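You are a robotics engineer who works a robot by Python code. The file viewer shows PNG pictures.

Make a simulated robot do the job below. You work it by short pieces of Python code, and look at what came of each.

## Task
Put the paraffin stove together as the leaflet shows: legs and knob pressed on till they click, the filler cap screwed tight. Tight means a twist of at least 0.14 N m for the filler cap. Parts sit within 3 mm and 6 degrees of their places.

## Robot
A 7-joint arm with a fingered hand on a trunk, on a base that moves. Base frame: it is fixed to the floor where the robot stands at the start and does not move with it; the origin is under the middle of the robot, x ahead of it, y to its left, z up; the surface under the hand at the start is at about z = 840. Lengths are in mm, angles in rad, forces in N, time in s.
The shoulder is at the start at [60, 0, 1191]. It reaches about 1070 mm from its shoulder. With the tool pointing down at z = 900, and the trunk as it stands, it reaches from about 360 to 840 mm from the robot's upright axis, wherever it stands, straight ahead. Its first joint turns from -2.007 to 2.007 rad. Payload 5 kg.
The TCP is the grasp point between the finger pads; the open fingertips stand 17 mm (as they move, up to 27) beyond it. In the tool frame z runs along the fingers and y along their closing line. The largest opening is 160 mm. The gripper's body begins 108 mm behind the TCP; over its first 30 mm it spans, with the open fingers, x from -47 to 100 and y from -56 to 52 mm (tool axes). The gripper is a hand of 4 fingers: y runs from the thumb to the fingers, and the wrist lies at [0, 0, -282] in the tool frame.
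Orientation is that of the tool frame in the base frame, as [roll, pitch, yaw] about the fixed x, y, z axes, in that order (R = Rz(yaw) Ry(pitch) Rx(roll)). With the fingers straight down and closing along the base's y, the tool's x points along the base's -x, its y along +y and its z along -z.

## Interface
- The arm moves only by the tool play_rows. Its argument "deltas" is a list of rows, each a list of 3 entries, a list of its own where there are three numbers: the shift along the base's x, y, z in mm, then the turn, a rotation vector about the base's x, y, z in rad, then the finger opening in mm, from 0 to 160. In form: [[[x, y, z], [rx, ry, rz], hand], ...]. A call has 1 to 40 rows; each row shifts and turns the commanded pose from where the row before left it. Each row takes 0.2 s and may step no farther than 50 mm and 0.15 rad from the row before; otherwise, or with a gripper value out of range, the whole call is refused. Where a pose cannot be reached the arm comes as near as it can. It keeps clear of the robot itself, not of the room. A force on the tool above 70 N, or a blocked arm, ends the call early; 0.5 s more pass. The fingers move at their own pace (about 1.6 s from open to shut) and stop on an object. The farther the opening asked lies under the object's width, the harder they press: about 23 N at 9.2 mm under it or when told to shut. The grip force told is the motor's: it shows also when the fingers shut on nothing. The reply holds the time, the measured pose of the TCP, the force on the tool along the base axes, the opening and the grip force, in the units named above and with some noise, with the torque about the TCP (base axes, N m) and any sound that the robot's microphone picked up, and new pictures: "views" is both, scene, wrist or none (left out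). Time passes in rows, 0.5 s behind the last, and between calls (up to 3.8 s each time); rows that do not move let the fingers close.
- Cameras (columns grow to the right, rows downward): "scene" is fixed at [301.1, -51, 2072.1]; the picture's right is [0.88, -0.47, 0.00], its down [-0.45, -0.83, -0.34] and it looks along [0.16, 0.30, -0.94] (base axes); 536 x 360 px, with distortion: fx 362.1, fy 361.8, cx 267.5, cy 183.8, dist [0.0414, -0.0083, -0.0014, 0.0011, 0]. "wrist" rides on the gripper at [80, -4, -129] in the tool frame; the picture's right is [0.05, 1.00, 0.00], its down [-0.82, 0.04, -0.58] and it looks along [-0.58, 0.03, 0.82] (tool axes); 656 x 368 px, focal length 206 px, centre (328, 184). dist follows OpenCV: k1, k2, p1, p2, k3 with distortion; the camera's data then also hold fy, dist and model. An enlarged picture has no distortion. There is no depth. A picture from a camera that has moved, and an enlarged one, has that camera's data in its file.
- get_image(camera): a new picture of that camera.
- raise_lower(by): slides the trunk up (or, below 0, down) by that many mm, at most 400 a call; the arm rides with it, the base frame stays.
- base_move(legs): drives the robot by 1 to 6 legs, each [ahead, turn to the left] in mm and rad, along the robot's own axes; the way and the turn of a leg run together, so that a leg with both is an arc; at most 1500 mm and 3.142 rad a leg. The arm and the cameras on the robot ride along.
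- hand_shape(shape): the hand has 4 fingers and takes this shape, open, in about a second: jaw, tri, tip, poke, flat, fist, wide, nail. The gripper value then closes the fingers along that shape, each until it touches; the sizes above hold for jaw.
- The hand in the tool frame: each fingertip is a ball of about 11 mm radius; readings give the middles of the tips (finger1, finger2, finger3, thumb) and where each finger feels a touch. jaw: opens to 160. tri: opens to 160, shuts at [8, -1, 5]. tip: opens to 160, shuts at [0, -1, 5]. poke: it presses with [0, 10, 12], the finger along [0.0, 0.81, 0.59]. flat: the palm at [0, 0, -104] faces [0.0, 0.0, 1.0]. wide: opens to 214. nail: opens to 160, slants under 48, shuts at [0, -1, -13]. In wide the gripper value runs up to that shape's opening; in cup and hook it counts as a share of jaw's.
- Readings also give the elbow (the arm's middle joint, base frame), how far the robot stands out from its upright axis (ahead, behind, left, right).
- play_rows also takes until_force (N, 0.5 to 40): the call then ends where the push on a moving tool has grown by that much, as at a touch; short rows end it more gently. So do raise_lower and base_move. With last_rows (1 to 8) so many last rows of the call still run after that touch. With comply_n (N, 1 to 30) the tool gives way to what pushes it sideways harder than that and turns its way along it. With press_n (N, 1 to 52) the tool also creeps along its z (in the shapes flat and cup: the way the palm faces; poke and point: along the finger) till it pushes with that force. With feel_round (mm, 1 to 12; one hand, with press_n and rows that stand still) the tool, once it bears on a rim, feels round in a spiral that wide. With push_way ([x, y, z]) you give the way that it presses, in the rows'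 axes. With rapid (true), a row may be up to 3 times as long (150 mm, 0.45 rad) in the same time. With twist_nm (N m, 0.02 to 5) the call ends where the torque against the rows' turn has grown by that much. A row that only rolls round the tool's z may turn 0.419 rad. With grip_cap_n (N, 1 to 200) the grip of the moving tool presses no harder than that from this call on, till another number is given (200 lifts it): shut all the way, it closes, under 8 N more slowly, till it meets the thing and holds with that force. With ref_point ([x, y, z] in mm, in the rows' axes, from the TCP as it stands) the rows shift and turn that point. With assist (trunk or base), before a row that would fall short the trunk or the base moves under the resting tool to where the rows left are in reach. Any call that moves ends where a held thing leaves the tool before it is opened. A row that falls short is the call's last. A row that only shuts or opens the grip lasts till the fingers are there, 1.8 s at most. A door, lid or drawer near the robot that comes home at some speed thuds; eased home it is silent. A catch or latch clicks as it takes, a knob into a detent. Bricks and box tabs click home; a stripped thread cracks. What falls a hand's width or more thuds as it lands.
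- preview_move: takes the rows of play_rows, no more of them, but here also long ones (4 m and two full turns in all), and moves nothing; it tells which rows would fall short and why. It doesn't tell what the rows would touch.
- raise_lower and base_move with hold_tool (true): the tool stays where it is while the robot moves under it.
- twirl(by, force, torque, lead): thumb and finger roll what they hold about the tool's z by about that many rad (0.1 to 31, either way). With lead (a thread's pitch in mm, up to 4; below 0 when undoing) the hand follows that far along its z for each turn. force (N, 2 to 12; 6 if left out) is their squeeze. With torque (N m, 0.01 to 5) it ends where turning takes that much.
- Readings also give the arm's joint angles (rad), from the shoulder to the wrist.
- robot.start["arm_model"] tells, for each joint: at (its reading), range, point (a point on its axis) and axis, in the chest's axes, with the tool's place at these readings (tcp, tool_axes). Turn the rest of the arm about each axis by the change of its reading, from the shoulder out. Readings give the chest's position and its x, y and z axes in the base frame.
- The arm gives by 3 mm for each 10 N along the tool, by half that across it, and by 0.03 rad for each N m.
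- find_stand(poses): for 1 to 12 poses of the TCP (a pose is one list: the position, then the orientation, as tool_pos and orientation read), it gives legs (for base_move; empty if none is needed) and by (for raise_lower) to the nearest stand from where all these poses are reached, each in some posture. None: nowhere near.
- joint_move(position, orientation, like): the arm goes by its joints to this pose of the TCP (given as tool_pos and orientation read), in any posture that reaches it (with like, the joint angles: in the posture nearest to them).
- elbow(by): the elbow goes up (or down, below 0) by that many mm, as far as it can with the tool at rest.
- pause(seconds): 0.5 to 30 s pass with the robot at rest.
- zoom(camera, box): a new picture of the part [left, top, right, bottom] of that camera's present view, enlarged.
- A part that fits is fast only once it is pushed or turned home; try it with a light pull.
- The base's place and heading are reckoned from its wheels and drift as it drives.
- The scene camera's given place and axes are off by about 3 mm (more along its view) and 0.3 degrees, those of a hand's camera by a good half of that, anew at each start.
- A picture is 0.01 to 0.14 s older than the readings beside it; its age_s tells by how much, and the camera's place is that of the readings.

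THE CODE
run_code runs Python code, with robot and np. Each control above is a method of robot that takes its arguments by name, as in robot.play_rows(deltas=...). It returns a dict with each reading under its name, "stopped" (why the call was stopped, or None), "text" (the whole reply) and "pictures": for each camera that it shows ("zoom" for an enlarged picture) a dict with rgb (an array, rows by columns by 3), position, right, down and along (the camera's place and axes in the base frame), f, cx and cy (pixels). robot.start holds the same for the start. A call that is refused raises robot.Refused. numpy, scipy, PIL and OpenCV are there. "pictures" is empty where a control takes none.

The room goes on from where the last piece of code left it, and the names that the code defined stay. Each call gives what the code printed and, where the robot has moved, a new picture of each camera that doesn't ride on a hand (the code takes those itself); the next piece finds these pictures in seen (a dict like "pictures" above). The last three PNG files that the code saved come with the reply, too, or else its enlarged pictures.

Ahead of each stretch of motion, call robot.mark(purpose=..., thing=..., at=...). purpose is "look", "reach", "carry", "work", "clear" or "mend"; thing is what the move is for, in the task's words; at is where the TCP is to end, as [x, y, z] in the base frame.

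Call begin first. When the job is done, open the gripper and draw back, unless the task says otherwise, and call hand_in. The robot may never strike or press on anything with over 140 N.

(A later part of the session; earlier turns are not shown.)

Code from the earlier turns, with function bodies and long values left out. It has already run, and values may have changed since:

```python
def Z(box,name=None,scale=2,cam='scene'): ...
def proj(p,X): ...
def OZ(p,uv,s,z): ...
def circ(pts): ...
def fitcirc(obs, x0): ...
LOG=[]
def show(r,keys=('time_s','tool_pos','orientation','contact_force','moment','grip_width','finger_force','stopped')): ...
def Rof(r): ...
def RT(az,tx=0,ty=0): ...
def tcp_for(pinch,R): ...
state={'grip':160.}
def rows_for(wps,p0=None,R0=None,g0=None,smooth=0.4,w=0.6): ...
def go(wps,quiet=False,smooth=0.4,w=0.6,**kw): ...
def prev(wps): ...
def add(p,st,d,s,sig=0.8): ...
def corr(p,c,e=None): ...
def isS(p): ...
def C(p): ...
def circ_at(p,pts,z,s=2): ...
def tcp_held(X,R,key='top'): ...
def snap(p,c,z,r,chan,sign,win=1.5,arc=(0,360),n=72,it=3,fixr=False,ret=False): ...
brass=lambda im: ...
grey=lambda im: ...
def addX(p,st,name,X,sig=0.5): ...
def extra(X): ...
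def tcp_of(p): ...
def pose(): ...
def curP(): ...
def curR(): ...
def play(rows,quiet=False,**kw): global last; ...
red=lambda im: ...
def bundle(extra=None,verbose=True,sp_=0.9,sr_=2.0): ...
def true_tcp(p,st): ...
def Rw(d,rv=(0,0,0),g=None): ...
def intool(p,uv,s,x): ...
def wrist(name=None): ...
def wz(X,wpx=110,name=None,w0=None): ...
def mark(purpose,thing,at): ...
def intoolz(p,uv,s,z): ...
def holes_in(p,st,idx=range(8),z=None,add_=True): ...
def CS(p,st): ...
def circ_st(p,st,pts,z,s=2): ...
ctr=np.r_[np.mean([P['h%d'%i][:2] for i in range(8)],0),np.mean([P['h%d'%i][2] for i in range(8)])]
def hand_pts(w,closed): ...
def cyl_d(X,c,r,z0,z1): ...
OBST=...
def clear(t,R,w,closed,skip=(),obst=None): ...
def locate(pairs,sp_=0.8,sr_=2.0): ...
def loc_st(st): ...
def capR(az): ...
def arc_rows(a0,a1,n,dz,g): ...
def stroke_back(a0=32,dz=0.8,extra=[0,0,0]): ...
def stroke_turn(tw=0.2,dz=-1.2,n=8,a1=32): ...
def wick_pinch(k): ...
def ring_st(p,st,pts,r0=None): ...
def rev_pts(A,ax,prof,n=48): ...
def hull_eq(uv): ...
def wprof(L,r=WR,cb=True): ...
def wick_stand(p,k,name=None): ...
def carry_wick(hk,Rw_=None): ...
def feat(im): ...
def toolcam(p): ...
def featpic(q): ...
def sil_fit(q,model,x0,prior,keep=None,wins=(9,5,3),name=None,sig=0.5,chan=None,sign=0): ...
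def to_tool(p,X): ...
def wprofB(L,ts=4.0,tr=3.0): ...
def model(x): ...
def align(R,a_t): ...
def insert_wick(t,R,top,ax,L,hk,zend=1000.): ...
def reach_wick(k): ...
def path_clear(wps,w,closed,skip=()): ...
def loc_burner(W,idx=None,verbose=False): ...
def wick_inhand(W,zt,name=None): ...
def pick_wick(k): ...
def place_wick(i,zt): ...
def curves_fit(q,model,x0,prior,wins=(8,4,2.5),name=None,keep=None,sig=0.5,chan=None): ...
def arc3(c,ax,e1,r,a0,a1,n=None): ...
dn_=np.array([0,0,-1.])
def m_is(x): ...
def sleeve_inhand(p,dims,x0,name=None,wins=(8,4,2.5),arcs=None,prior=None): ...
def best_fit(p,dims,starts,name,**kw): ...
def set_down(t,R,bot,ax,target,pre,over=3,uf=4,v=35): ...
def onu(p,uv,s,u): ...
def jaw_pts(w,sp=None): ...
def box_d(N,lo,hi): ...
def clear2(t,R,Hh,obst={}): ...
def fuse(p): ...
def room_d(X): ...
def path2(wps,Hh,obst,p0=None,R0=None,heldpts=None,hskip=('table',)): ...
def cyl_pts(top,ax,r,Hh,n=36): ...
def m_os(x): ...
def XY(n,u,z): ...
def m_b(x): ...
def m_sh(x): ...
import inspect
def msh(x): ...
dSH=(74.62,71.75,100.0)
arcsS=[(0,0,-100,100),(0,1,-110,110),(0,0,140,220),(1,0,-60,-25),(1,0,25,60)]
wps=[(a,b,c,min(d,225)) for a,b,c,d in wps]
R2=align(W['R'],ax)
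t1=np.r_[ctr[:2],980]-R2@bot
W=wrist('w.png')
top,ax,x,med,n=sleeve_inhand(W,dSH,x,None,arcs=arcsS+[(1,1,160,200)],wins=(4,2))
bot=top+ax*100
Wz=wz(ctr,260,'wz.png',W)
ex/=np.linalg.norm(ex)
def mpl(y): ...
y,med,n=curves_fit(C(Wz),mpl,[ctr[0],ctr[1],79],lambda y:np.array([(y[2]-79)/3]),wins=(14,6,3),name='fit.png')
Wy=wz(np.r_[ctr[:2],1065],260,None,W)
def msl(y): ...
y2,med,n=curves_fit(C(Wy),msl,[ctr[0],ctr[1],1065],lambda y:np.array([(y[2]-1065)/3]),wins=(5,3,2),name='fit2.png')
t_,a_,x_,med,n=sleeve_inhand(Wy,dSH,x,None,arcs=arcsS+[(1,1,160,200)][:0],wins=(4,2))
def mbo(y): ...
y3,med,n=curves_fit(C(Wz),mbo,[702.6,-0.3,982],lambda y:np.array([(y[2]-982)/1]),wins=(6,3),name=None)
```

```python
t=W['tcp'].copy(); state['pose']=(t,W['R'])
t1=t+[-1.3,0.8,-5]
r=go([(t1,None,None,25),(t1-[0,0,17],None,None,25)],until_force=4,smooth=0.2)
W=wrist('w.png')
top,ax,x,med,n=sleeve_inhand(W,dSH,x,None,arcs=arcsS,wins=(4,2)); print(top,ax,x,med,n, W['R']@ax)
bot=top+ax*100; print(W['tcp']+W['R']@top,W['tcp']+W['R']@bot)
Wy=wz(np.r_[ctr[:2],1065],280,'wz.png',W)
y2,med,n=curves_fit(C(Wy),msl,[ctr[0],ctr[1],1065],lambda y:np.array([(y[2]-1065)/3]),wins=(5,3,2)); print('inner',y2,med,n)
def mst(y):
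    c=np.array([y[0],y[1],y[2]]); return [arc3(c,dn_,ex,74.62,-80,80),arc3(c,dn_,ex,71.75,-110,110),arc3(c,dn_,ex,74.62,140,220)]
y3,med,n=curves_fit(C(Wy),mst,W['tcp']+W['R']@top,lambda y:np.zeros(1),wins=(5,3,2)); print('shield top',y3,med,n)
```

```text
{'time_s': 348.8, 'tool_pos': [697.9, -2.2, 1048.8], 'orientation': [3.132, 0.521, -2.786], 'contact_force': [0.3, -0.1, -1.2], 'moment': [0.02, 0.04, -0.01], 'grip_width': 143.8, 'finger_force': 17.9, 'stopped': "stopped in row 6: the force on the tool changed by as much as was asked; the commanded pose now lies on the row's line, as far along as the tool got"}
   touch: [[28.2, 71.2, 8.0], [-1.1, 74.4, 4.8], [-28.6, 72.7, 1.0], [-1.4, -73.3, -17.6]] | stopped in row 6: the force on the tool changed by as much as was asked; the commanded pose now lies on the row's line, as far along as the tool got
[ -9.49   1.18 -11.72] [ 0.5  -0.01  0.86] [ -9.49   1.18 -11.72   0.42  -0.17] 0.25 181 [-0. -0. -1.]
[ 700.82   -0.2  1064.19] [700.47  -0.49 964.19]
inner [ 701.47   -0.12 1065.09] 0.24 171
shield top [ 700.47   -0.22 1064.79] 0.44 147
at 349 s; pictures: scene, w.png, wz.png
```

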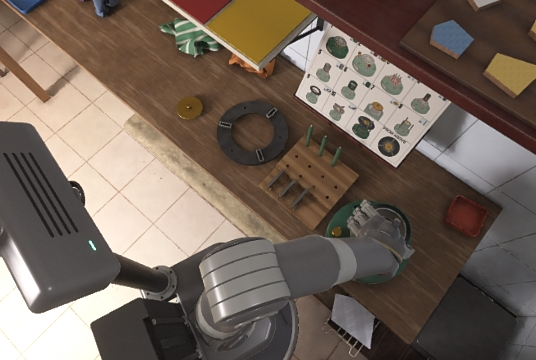

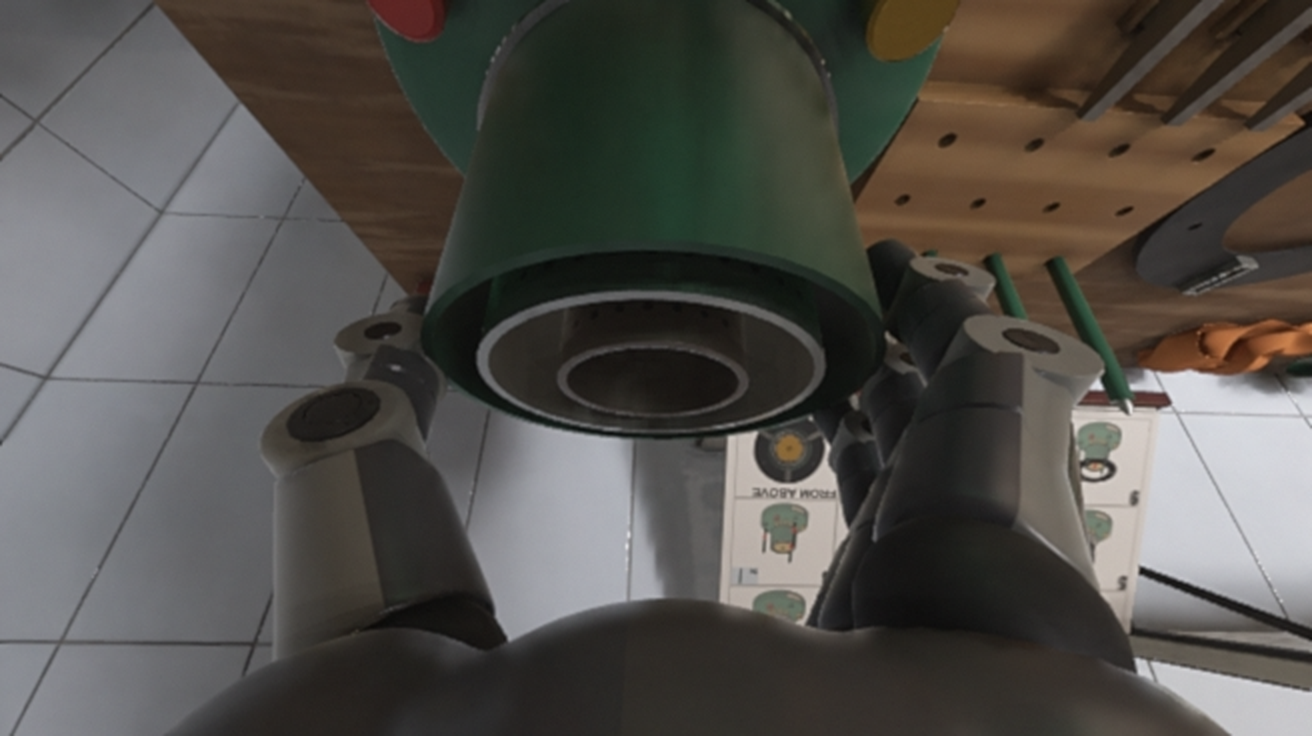

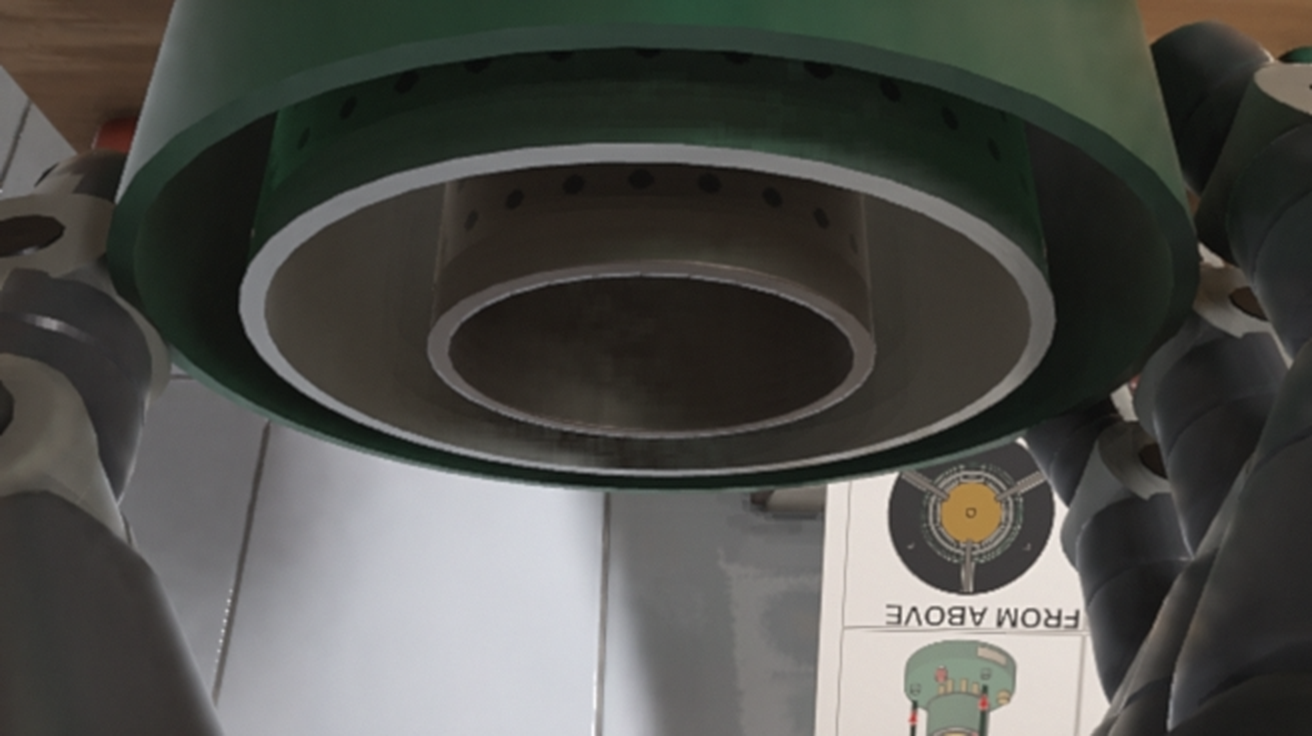

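```python
Sp=Z([160,87,220,127],'sp.png',2)
Sl=Z([290,60,400,170],'leaf.png',2)
u,v=proj(C(W),XY(930,-50,1060))[0]; print(u,v)
Lz=Z([340,190,560,368],'lz.png',2,'wrist')
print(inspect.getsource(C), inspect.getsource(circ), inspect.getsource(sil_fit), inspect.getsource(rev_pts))
```

```text
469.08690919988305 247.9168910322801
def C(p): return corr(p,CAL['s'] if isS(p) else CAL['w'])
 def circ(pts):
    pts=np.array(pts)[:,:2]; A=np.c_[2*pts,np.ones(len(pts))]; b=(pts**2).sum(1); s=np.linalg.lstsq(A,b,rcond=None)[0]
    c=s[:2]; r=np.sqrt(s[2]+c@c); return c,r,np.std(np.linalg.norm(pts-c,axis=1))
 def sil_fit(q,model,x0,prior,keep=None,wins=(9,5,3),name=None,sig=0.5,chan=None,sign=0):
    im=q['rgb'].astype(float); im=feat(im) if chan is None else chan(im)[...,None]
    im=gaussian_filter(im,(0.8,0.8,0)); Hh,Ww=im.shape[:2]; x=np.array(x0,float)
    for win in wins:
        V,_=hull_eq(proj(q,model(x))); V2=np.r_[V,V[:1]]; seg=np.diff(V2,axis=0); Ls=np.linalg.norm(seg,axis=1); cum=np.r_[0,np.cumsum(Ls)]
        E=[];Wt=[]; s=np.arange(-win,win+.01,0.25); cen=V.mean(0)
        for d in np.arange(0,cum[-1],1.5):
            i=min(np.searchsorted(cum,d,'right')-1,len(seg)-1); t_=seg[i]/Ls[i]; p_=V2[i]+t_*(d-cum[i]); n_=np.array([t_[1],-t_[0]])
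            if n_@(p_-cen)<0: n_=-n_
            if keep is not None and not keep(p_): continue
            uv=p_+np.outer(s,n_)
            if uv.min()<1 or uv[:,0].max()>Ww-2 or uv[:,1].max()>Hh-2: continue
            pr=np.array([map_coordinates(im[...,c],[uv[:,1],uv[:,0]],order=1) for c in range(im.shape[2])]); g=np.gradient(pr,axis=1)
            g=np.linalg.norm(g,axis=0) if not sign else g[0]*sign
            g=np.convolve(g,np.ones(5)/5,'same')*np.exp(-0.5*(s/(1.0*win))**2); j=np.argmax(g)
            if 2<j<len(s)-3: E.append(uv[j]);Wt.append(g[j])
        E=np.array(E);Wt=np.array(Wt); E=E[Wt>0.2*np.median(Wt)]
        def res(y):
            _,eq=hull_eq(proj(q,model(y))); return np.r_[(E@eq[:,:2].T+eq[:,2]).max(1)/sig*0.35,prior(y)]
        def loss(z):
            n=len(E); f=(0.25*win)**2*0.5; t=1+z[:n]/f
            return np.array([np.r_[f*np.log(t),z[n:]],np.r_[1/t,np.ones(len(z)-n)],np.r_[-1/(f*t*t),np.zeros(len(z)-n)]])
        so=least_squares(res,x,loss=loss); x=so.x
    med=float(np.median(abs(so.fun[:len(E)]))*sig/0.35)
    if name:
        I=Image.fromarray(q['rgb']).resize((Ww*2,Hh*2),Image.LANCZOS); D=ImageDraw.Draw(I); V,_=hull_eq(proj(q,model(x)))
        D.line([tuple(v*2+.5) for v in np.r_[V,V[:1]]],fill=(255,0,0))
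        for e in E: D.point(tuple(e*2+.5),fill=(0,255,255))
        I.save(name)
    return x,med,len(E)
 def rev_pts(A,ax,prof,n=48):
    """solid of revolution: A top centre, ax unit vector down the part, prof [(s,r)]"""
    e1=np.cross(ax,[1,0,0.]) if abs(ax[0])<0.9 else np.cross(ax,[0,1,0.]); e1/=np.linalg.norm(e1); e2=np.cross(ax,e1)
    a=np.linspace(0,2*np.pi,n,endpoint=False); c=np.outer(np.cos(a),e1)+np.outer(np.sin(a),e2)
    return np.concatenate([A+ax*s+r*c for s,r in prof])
at 349 s; pictures: sp.png, leaf.png, lz.png
```

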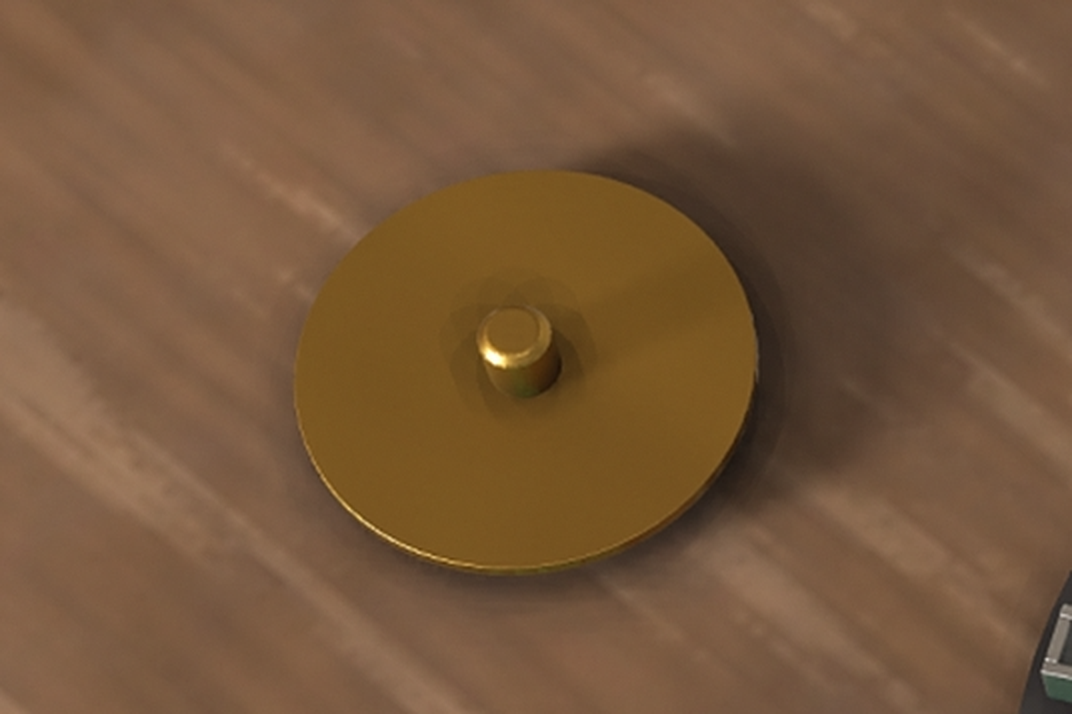

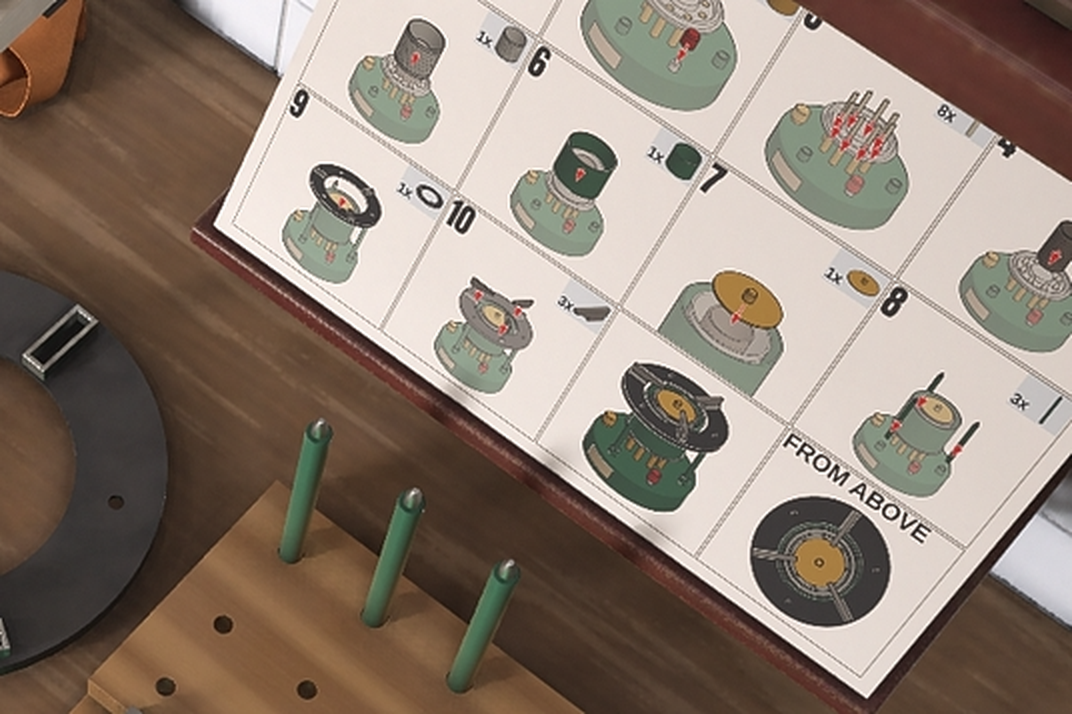

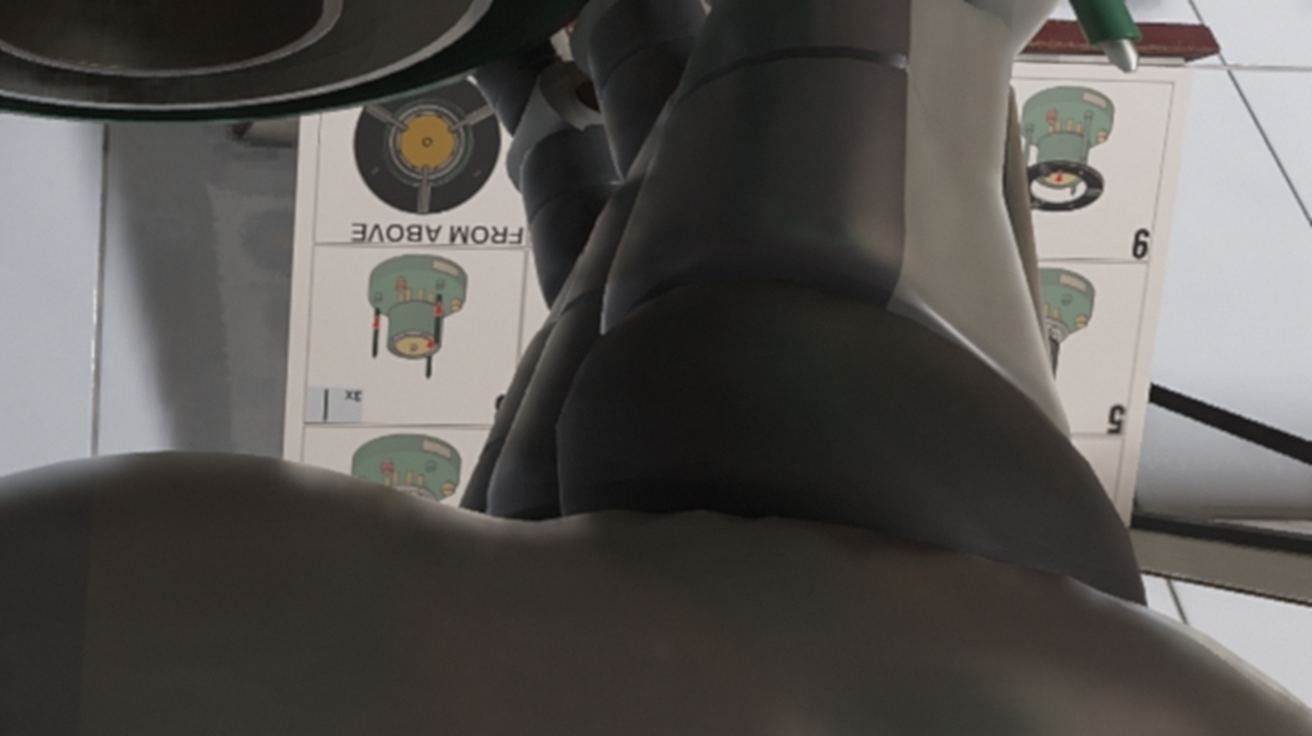

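```python
for zt in (848,853,858):
    print(zt,snap(Sp,(393,755),zt,50,brass,0,win=5,arc=(0,360),it=4))
for zt in (853,):
    b=OZ(C(Sp),(527,367),2,zt); print('base',b)
    for h in (12,15,18,21): print(h,OZ(C(Sp),(515,330),2,zt+h))
seenT=set()
for r_ in LOG:
    if r_.get('shape') in('tip','nail') and r_.get('touch') :
        s=(round(r_['grip_width']),round(r_['finger_force']))
        if s not in seenT:
            seenT.add(s); print(r_['time_s'],r_['shape'],r_['grip_width'],r_['finger_force'],r_['touch'],r_['fingertips'])
```

```text
848 (array([394.23, 763.94]), np.float64(50.54382040577658), 0.19645270549427352, 72)
853 (array([393.86, 760.64]), np.float64(50.324053945189206), 0.1841221924982861, 72)
858 (array([393.44, 757.3 ]), np.float64(50.133089923778485), 0.18155658055828283, 72)
base [393.99 760.84 853.  ]
12 [394.53 762.46 865.  ]
15 [394.29 760.44 868.  ]
18 [394.05 758.41 871.  ]
21 [393.81 756.39 874.  ]
7.2 tip 38.2 0.0 [None, [5.3, 27.7, 19.1], None, [7.8, -35.3, 18.2]] [[29.7, 123.1, -12.1], [-0.2, 29.0, 6.1], [-30.4, 123.5, -13.0], [0.3, -31.8, 3.4]]
8.5 tip 24.5 11.9 [None, [2.7, 12.9, 3.5], None, [2.1, -14.2, 1.5]] [[30.6, 108.3, -1.3], [0.5, 20.6, 5.7], [-30.0, 108.8, -2.0], [0.1, -24.6, 3.0]]
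13.3 tip 23.2 18.2 [None, [2.5, 14.4, 4.2], None, [1.8, -13.8, 2.1]] [[30.6, 94.5, 4.4], [-0.1, 19.2, 5.7], [-30.7, 94.4, 5.2], [0.2, -22.8, 3.3]]
19.0 tip 23.8 20.0 [None, [2.3, 13.9, 4.5], None, [2.0, -12.6, 1.0]] [[30.6, 94.5, 4.4], [-0.4, 20.1, 5.6], [-30.7, 94.4, 5.2], [0.5, -22.0, 3.0]]
20.1 tip 23.6 18.9 [None, [2.6, 14.2, 3.9], None, [2.9, -13.2, 0.7]] [[30.6, 94.5, 4.4], [-0.4, 20.1, 5.6], [-30.7, 94.4, 5.2], [0.0, -23.2, 3.4]]
27.8 tip 47.2 0.0 [None, [-3.8, 27.1, 13.8], None, None] [[29.8, 122.1, -12.1], [-0.6, 29.6, 3.0], [-30.4, 123.7, -15.3], [0.5, -34.9, 4.6]]
29.9 tip 17.8 0.1 [None, [-4.2, 5.9, 12.6], None, None] [[29.8, 121.9, -12.6], [0.0, 10.4, 2.0], [-30.0, 122.9, -12.8], [0.0, -22.3, 3.8]]
35.2 tip 46.1 0.0 [None, None, None, [0.1, -39.4, 18.5]] [[30.4, 123.4, -12.7], [0.6, 33.9, 5.5], [-30.3, 124.5, -15.0], [-0.3, -35.3, 3.4]]
36.7 tip 30.3 23.1 [None, [0.6, 14.9, 4.2], None, [0.8, -16.7, 2.9]] [[29.9, 106.9, -0.8], [-0.2, 22.1, 5.2], [-30.1, 108.2, -2.5], [-0.1, -26.0, 3.1]]
65.7 tip 27.2 14.8 [None, [0.3, 14.9, 3.8], None, [-0.4, -15.9, 4.3]] [[30.6, 94.9, 4.5], [0.6, 23.1, 5.2], [-30.2, 95.0, 5.5], [-0.2, -26.7, 3.9]]
77.2 tip 25.8 14.7 [None, [0.6, 17.2, 5.4], None, [1.2, -15.4, 3.7]] [[29.3, 101.1, 2.3], [-0.4, 24.1, 6.2], [-30.3, 104.5, 0.5], [0.7, -24.4, 3.7]]
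94.5 tip 28.1 15.2 [None, [1.3, 15.6, 5.1], None, [-0.4, -16.0, 4.5]] [[29.4, 95.4, 4.8], [-0.4, 24.4, 6.9], [-30.2, 94.0, 3.6], [0.3, -25.0, 2.5]]
106.4 tip 29.1 14.9 [None, [-1.1, 16.0, 4.9], None, [-1.0, -16.0, 2.7]] [[29.9, 99.9, 2.8], [0.0, 23.4, 5.8], [-30.9, 104.9, 0.7], [0.4, -25.5, 3.0]]
123.9 tip 30.4 14.5 [None, [-0.2, 16.8, 6.5], None, [-0.4, -15.4, 4.1]] [[28.9, 93.9, 5.2], [-0.5, 23.7, 5.3], [-29.8, 94.4, 5.2], [-0.4, -24.8, 2.8]]
154.2 tip 29.9 15.2 [None, [-1.0, 18.1, 3.9], None, [0.9, -15.0, 3.1]] [[29.5, 95.5, 5.5], [0.2, 24.6, 5.7], [-29.9, 97.5, 4.2], [0.4, -23.2, 2.6]]
174.9 tip 43.4 0.1 [None, None, None, [8.3, -40.1, 18.2]] [[29.9, 123.4, -13.6], [-0.4, 31.7, 7.0], [-29.9, 123.3, -13.5], [0.6, -34.6, 3.7]]
181.8 tip 6.5 9.9 [None, [-0.9, 5.6, 5.8], None, [0.0, -3.9, 3.9]] [[30.0, 108.0, -3.5], [0.2, 14.3, 5.9], [-30.1, 108.4, -3.1], [0.3, -13.9, 4.5]]
196.4 tip 7.5 10.2 [None, [0.2, 5.4, 5.2], None, [-0.5, -5.1, 4.3]] [[29.5, 108.3, -1.8], [-0.7, 12.9, 6.1], [-30.4, 108.6, -2.1], [0.5, -14.7, 4.7]]
202.8 tip 7.5 10.7 [None, [0.2, 4.9, 5.3], None, [0.6, -5.2, 4.7]] [[30.2, 96.8, 3.9], [-0.7, 12.9, 6.1], [-29.9, 93.8, 3.9], [0.5, -14.7, 4.7]]
211.0 tip 6.8 9.5 [None, [0.3, 4.4, 5.6], None, [0.9, -6.4, 4.3]] [[29.7, 109.9, -3.0], [-0.3, 11.2, 6.4], [-30.9, 108.0, -1.5], [0.2, -15.8, 4.2]]
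228.8 tip 5.2 9.8 [None, [0.8, 3.1, 6.7], None, [-1.2, -6.0, 4.1]] [[30.3, 95.4, 4.0], [-0.1, 11.7, 5.4], [-29.6, 95.5, 4.2], [-0.5, -15.9, 4.7]]
244.9 tip 7.2 10.6 [None, [0.3, 4.4, 6.4], None, [0.2, -5.3, 4.4]] [[30.0, 94.6, 5.2], [-0.3, 12.5, 6.1], [-30.4, 94.7, 4.4], [-0.3, -14.9, 4.0]]
269.3 tip 4.3 10.1 [None, [0.6, 4.4, 5.9], None, [0.7, -5.7, 4.1]] [[29.7, 107.8, -1.0], [0.4, 11.7, 6.8], [-30.2, 95.2, 4.2], [0.1, -15.7, 4.3]]
at 349 s; pictures: none, as the robot has not moved
```

```python
t=curP(); R=curR(); tb=t+[-20,10,75]
mark('clear','shield',tb)
r=play([[[0,0,0],[0,0,0],176]],quiet=True)
r=go([(t+[0,0,45],R,176,110),(tb,R,176,130)],smooth=0.3)
SPR=np.array([393.9,760.6,853.])
Rsp=RT(166,7)
mark('reach','flame spreader',SPR+[0,0,10])
r=robot.hand_shape(shape='nail'); last=r; state['pose']=None; state['grip']=160; print(r['text'])
OBST['shield']=(tuple(ctr[:2]),74.7,964.7,1065)
OB=dict(OBST); OB['spr']=(SPR[:2],51,841,872); OB['ring']=((561,555.5),137,841,862)
tpre=SPR+[0,0,62]+Rsp@np.array([0,0,0])
wps=[(np.array([600,180,1125.]),RT(122,22),60,225),(np.array([450,600,1010.]),RT(156,10),28,225),(tpre,Rsp,28,160)]
print(path2(wps,hand_pts(100,False),OB))
prev(wps+[(SPR+[0,0,0],Rsp,28,50)])
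```

```text
{'time_s': 352.0, 'tool_pos': [675.9, 7.1, 1124.1], 'orientation': [3.132, 0.522, -2.785], 'contact_force': [-0.6, 0.1, -0.5], 'moment': [0.01, 0.0, 0.0], 'grip_width': 175.4, 'finger_force': 0.2, 'stopped': None}
time_s: 352.9
tool_pos: [675.8, 7.1, 1124.2]
orientation: [3.132, 0.522, -2.785]
contact_force: [-1.0, 0.2, 0.9]
moment: [-0.02, -0.02, -0.02]
grip_width: 158.9
finger_force: 0.1
shape: nail
fingertips: [[29.5, 122.8, -14.0], [0.2, 90.9, 5.4], [-29.7, 122.3, -11.9], [-0.6, -93.0, 3.9]]
joint angles: [-0.251, -0.096, -0.368, 2.327, 0.314, 0.559, -2.557]
elbow: [214.2, -13.1, 1580.7]
trunk travel left (down, up): [-800.0, 190.0]
robot x, y, heading: [147.1, 2.6, 0.001]
stands out: [581.0, 302.0, 345.0, 345.0]
chest position: [149.4, -0.7, 1191.7]
chest axes: [[1.0, 0.0006, 0.0], [-0.0006, 1.0, 0.0], [0.0, 0.0, 1.0]]
[(25.9, 'spr', [394.0, 761.0, 915.0]), (40.5, 'outer', [675.0, 12.0, 1124.0]), (41.5, 'shield', [675.0, 12.0, 1124.0]), (41.8, 'inner', [665.0, 34.0, 1124.0]), (56.0, 'table', [394.0, 761.0, 915.0])]
every row is in reach
fingertips at the last pose, as now bent (base frame): [[266.0, 760.0, 864.0], [305.0, 784.0, 847.0], [282.0, 818.0, 869.0], [483.0, 739.0, 850.0]]
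at 353 s; pictures: scene
```

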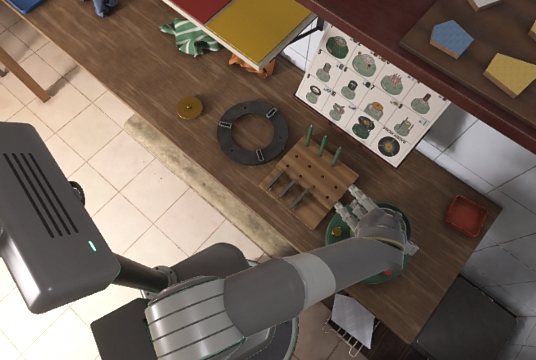

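```python
r=go(wps,smooth=0.6); print(r['fingertips'])
W=wrist('w.png'); Wz=wz(SPR+[0,0,15],200,'wz.png',W)
```

```text
{'time_s': 358.2, 'tool_pos': [392.4, 762.6, 916.5], 'orientation': [-3.14, 0.122, -1.82], 'contact_force': [-0.4, -0.3, -0.2], 'moment': [0.01, 0.03, 0.02], 'grip_width': 28.4, 'finger_force': 0.1, 'stopped': None}
[[30.0, 125.2, -15.0], [0.1, 22.9, -12.0], [-30.6, 125.0, -14.9], [-1.0, -26.8, -14.0]]
at 358 s; pictures: scene, w.png, wz.png
```

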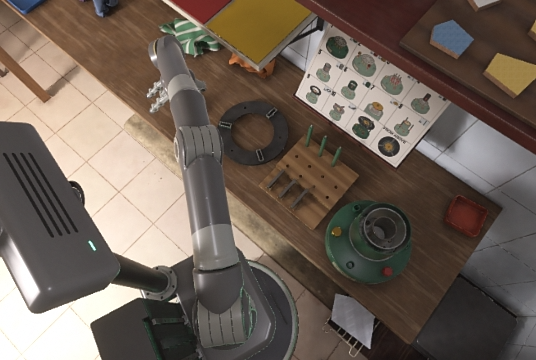

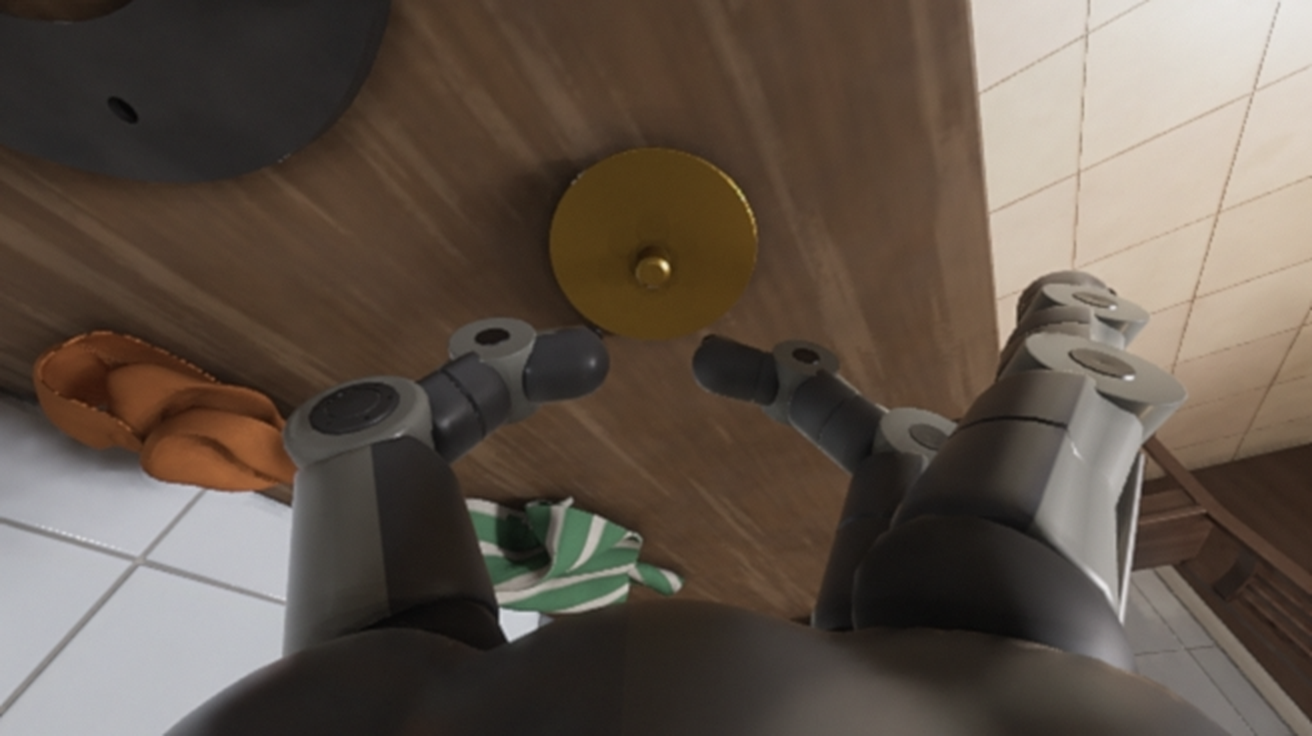

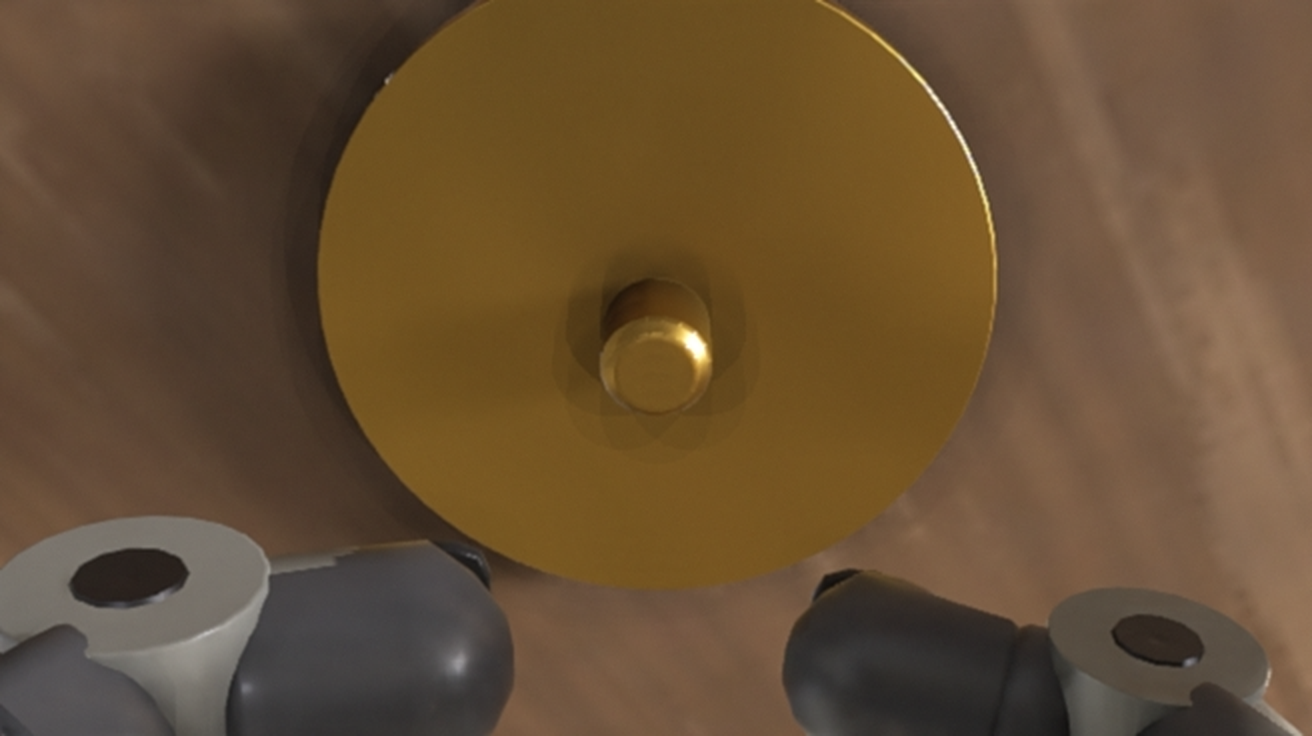

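```python
Wd=wz(SPR,230,None,W)
for zt in (850,853,856,859):
    a=snap(Wd,(394,760),zt,50,brass,0,win=4,it=4); b=snap(Sp,(393,758),zt,50,brass,0,win=5,it=4,arc=(-20,200))
    kb=circ_at(Wz,[(656,279),(603,330),(709,332),(622,292),(692,292)],zt)
    print(zt,a[0],round(a[1],2),'| scene',b[0],round(b[1],2),'| knob base',kb[0],round(kb[1],2))
for zt in (865,868,871,874):
    k=circ_at(Wz,[(656,333),(656,409),(615,370),(697,372),(627,343),(686,399)],zt); print(zt,k, OZ(C(Sp),(515,330),2,zt))
```

```text
850 [395.3  763.44] 50.42 | scene [394.43 763.19] 50.11 | knob base [394.84 763.96] 7.98
853 [394.93 761.92] 49.6 | scene [394.19 761.17] 50.0 | knob base [394.48 762.43] 7.85
856 [394.59 760.4 ] 48.79 | scene [393.95 759.17] 49.87 | knob base [394.13 760.89] 7.73
859 [394.21 758.87] 47.99 | scene [393.72 757.17] 49.75 | knob base [393.77 759.36] 7.6
865 (array([394.44, 762.75]), np.float64(5.970217568140367), np.float64(0.11410604640750056)) [394.53 762.46 865.  ]
868 (array([394.06, 761.11]), np.float64(5.86556727159613), np.float64(0.1121059130036471)) [394.29 760.44 868.  ]
871 (array([393.68, 759.46]), np.float64(5.760916975140787), np.float64(0.11010577959977486)) [394.05 758.41 871.  ]
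874 (array([393.3 , 757.82]), np.float64(5.656266678676364), np.float64(0.10810564619595169)) [393.81 756.39 874.  ]
at 358 s; pictures: 454_zoom.png
```

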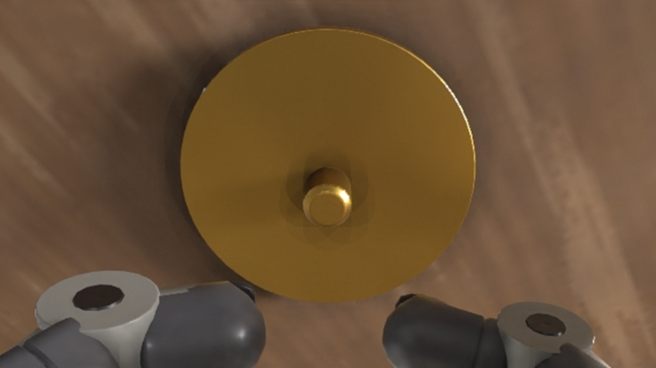

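```python
SPR=np.array([394.9,762.7,851.5]); NP=np.array([-0.3,-1.6,-13.])
R=W['R']; tg=SPR+[0,0,12]-R@NP; print(tg)
mark('reach','flame spreader',tg)
r=go([(tg+[0,0,14],R,28,70)],smooth=0.3,quiet=True)
W=wrist(); Wd=wz(SPR+[0,0,10],230,'wz.png',W)
a=snap(Wd,SPR,SPR[2],50,brass,0,win=3,it=4,arc=(200,320)); print(a, W['tcp']+W['R']@NP)
print(circ_at(Wd,[(656,279),(603,330),(709,332)],851.5) if 0 else '')
```

```text
[393.68 764.34 850.56]
(array([395.14, 762.28]), np.float64(49.87586005289267), 0.03271285540327895, 36) [395.88 762.01 876.77]
at 360 s; pictures: scene, wz.png
```

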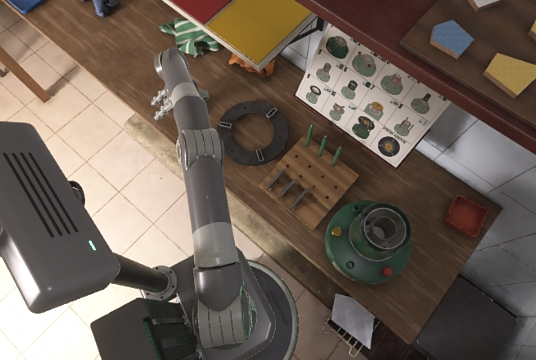

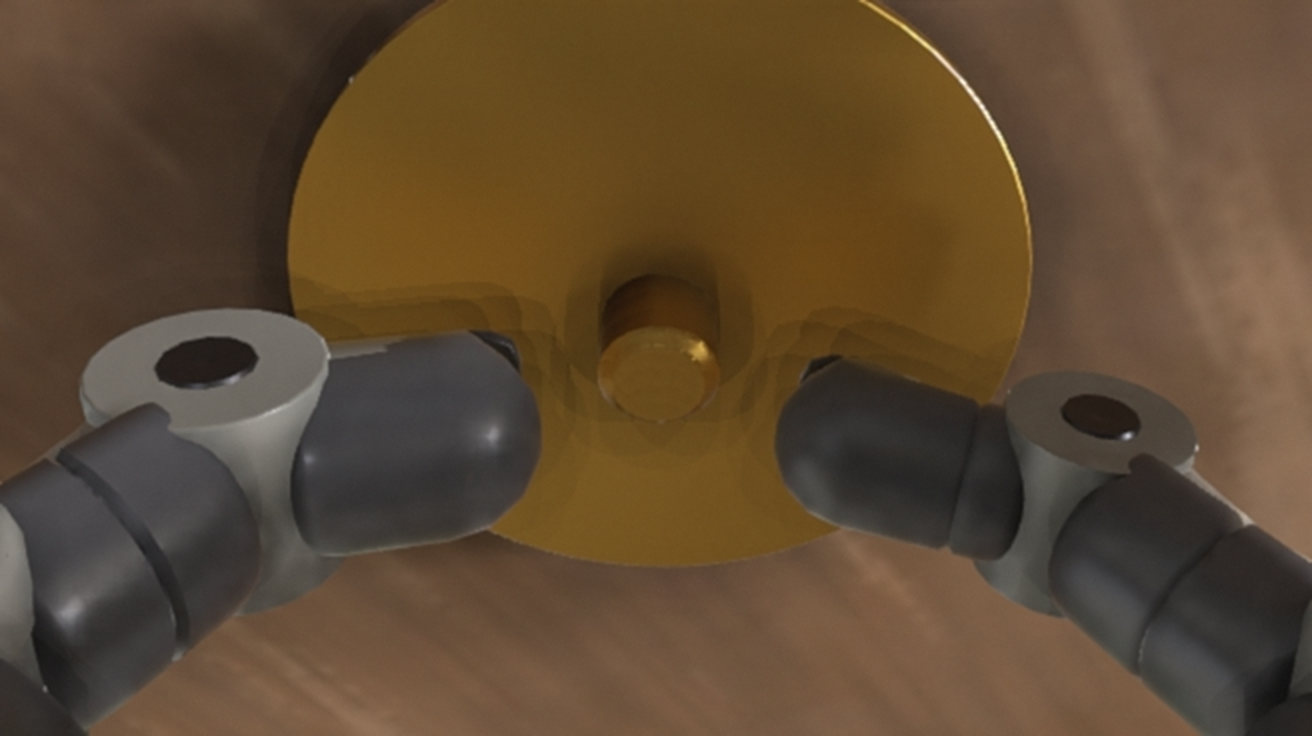

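```python
r=go([(curP()+[-0.7,0.3,-18],None,28,20)],smooth=0.1,until_force=2.5); print(r['fingertips'])
W=wrist(); Wd=wz(SPR+[0,0,10],230,'wz.png',W)
print(W['tcp']+W['R']@NP)
```

```text
{'time_s': 361.4, 'tool_pos': [391.9, 763.6, 849.0], 'orientation': [-3.14, 0.124, -1.82], 'contact_force': [0.4, 0.6, 1.6], 'moment': [0.0, -0.03, 0.02], 'grip_width': 28.5, 'finger_force': 0.0, 'stopped': "stopped in row 5: the force on the tool changed by as much as was asked; the commanded pose now lies on the row's line, as far along as the tool got"}
   touch: [-, [6.3, 17.7, -0.4], -, [8.2, -18.2, -2.4]] | stopped in row 5: the force on the tool changed by as much as was asked; the commanded pose now lies on the row's line, as far along as the tool got
[[30.0, 125.2, -15.0], [0.1, 22.9, -12.0], [-30.6, 125.0, -14.9], [-1.0, -26.8, -14.0]]
[394.33 762.03 862.56]
at 361 s; pictures: scene, wz.png
```

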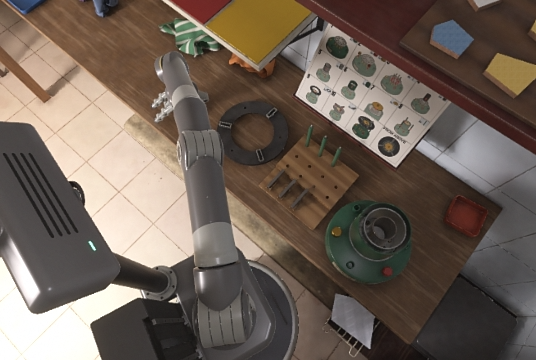

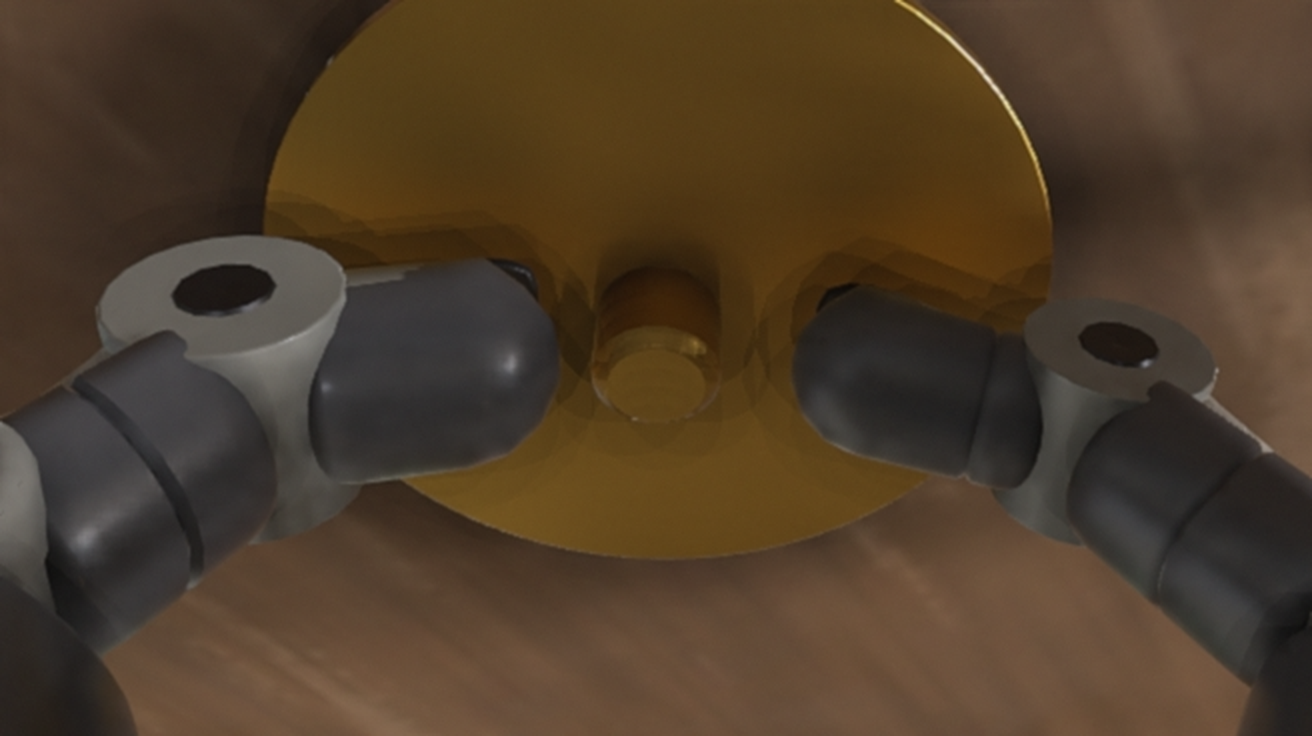

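```python
r=play([[[0,0,0],[0,0,0],0]],grip_cap_n=8); print(r['fingertips'])
Wd=wz(SPR+[0,0,10],230,'wz0.png')
```

```text
{'time_s': 362.1, 'tool_pos': [392.3, 763.5, 848.9], 'orientation': [-3.14, 0.124, -1.82], 'contact_force': [1.5, 0.1, 1.1], 'moment': [-0.06, -0.01, -0.01], 'grip_width': 16.7, 'finger_force': 0.1, 'stopped': None}
   mean force: [-0.32, -0.01, 1.21] | touch: [-, -, -, [5.7, -11.1, -5.3]]
[[30.0, 125.2, -15.0], [0.1, 17.2, -12.0], [-30.6, 125.0, -14.9], [0.4, -21.8, -13.6]]
at 362 s; pictures: scene, wz0.png
```

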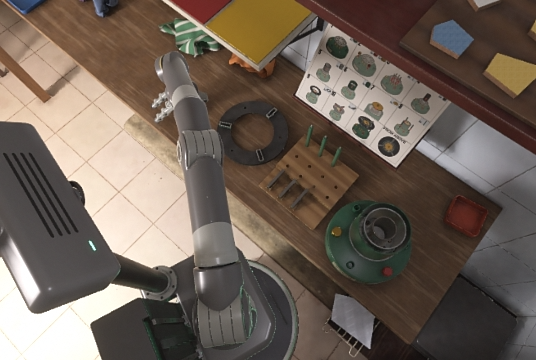

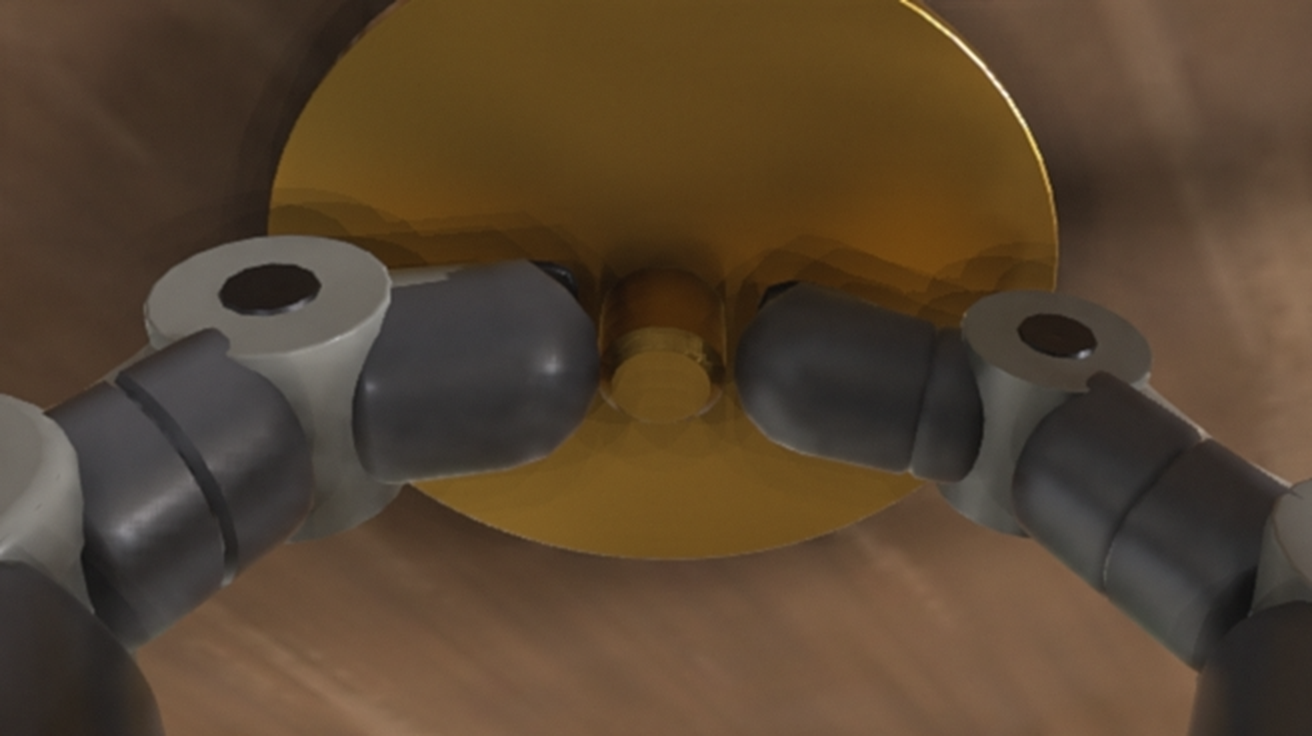

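```python
r=robot.pause(seconds=0.5); last=r; state['pose']=None; show(r); print(r['fingertips'])
Wd=wz(SPR+[0,0,10],230,'wz0.png')
```

```text
{'time_s': 362.6, 'tool_pos': [391.9, 763.8, 848.5], 'orientation': [-3.14, 0.122, -1.82], 'contact_force': [0.2, -0.1, 0.7], 'moment': [0.0, -0.01, -0.01], 'grip_width': 12.9, 'finger_force': 7.9, 'stopped': None}
   mean force: [0.08, 0.22, 0.92] | touch: [-, [-0.4, 5.8, -12.2], -, [-1.7, -11.1, -12.6]]
[[30.1, 122.6, -12.9], [-0.2, 15.4, -11.2], [-30.0, 123.5, -13.4], [0.4, -21.8, -13.6]]
at 363 s; pictures: scene, wz0.png
```

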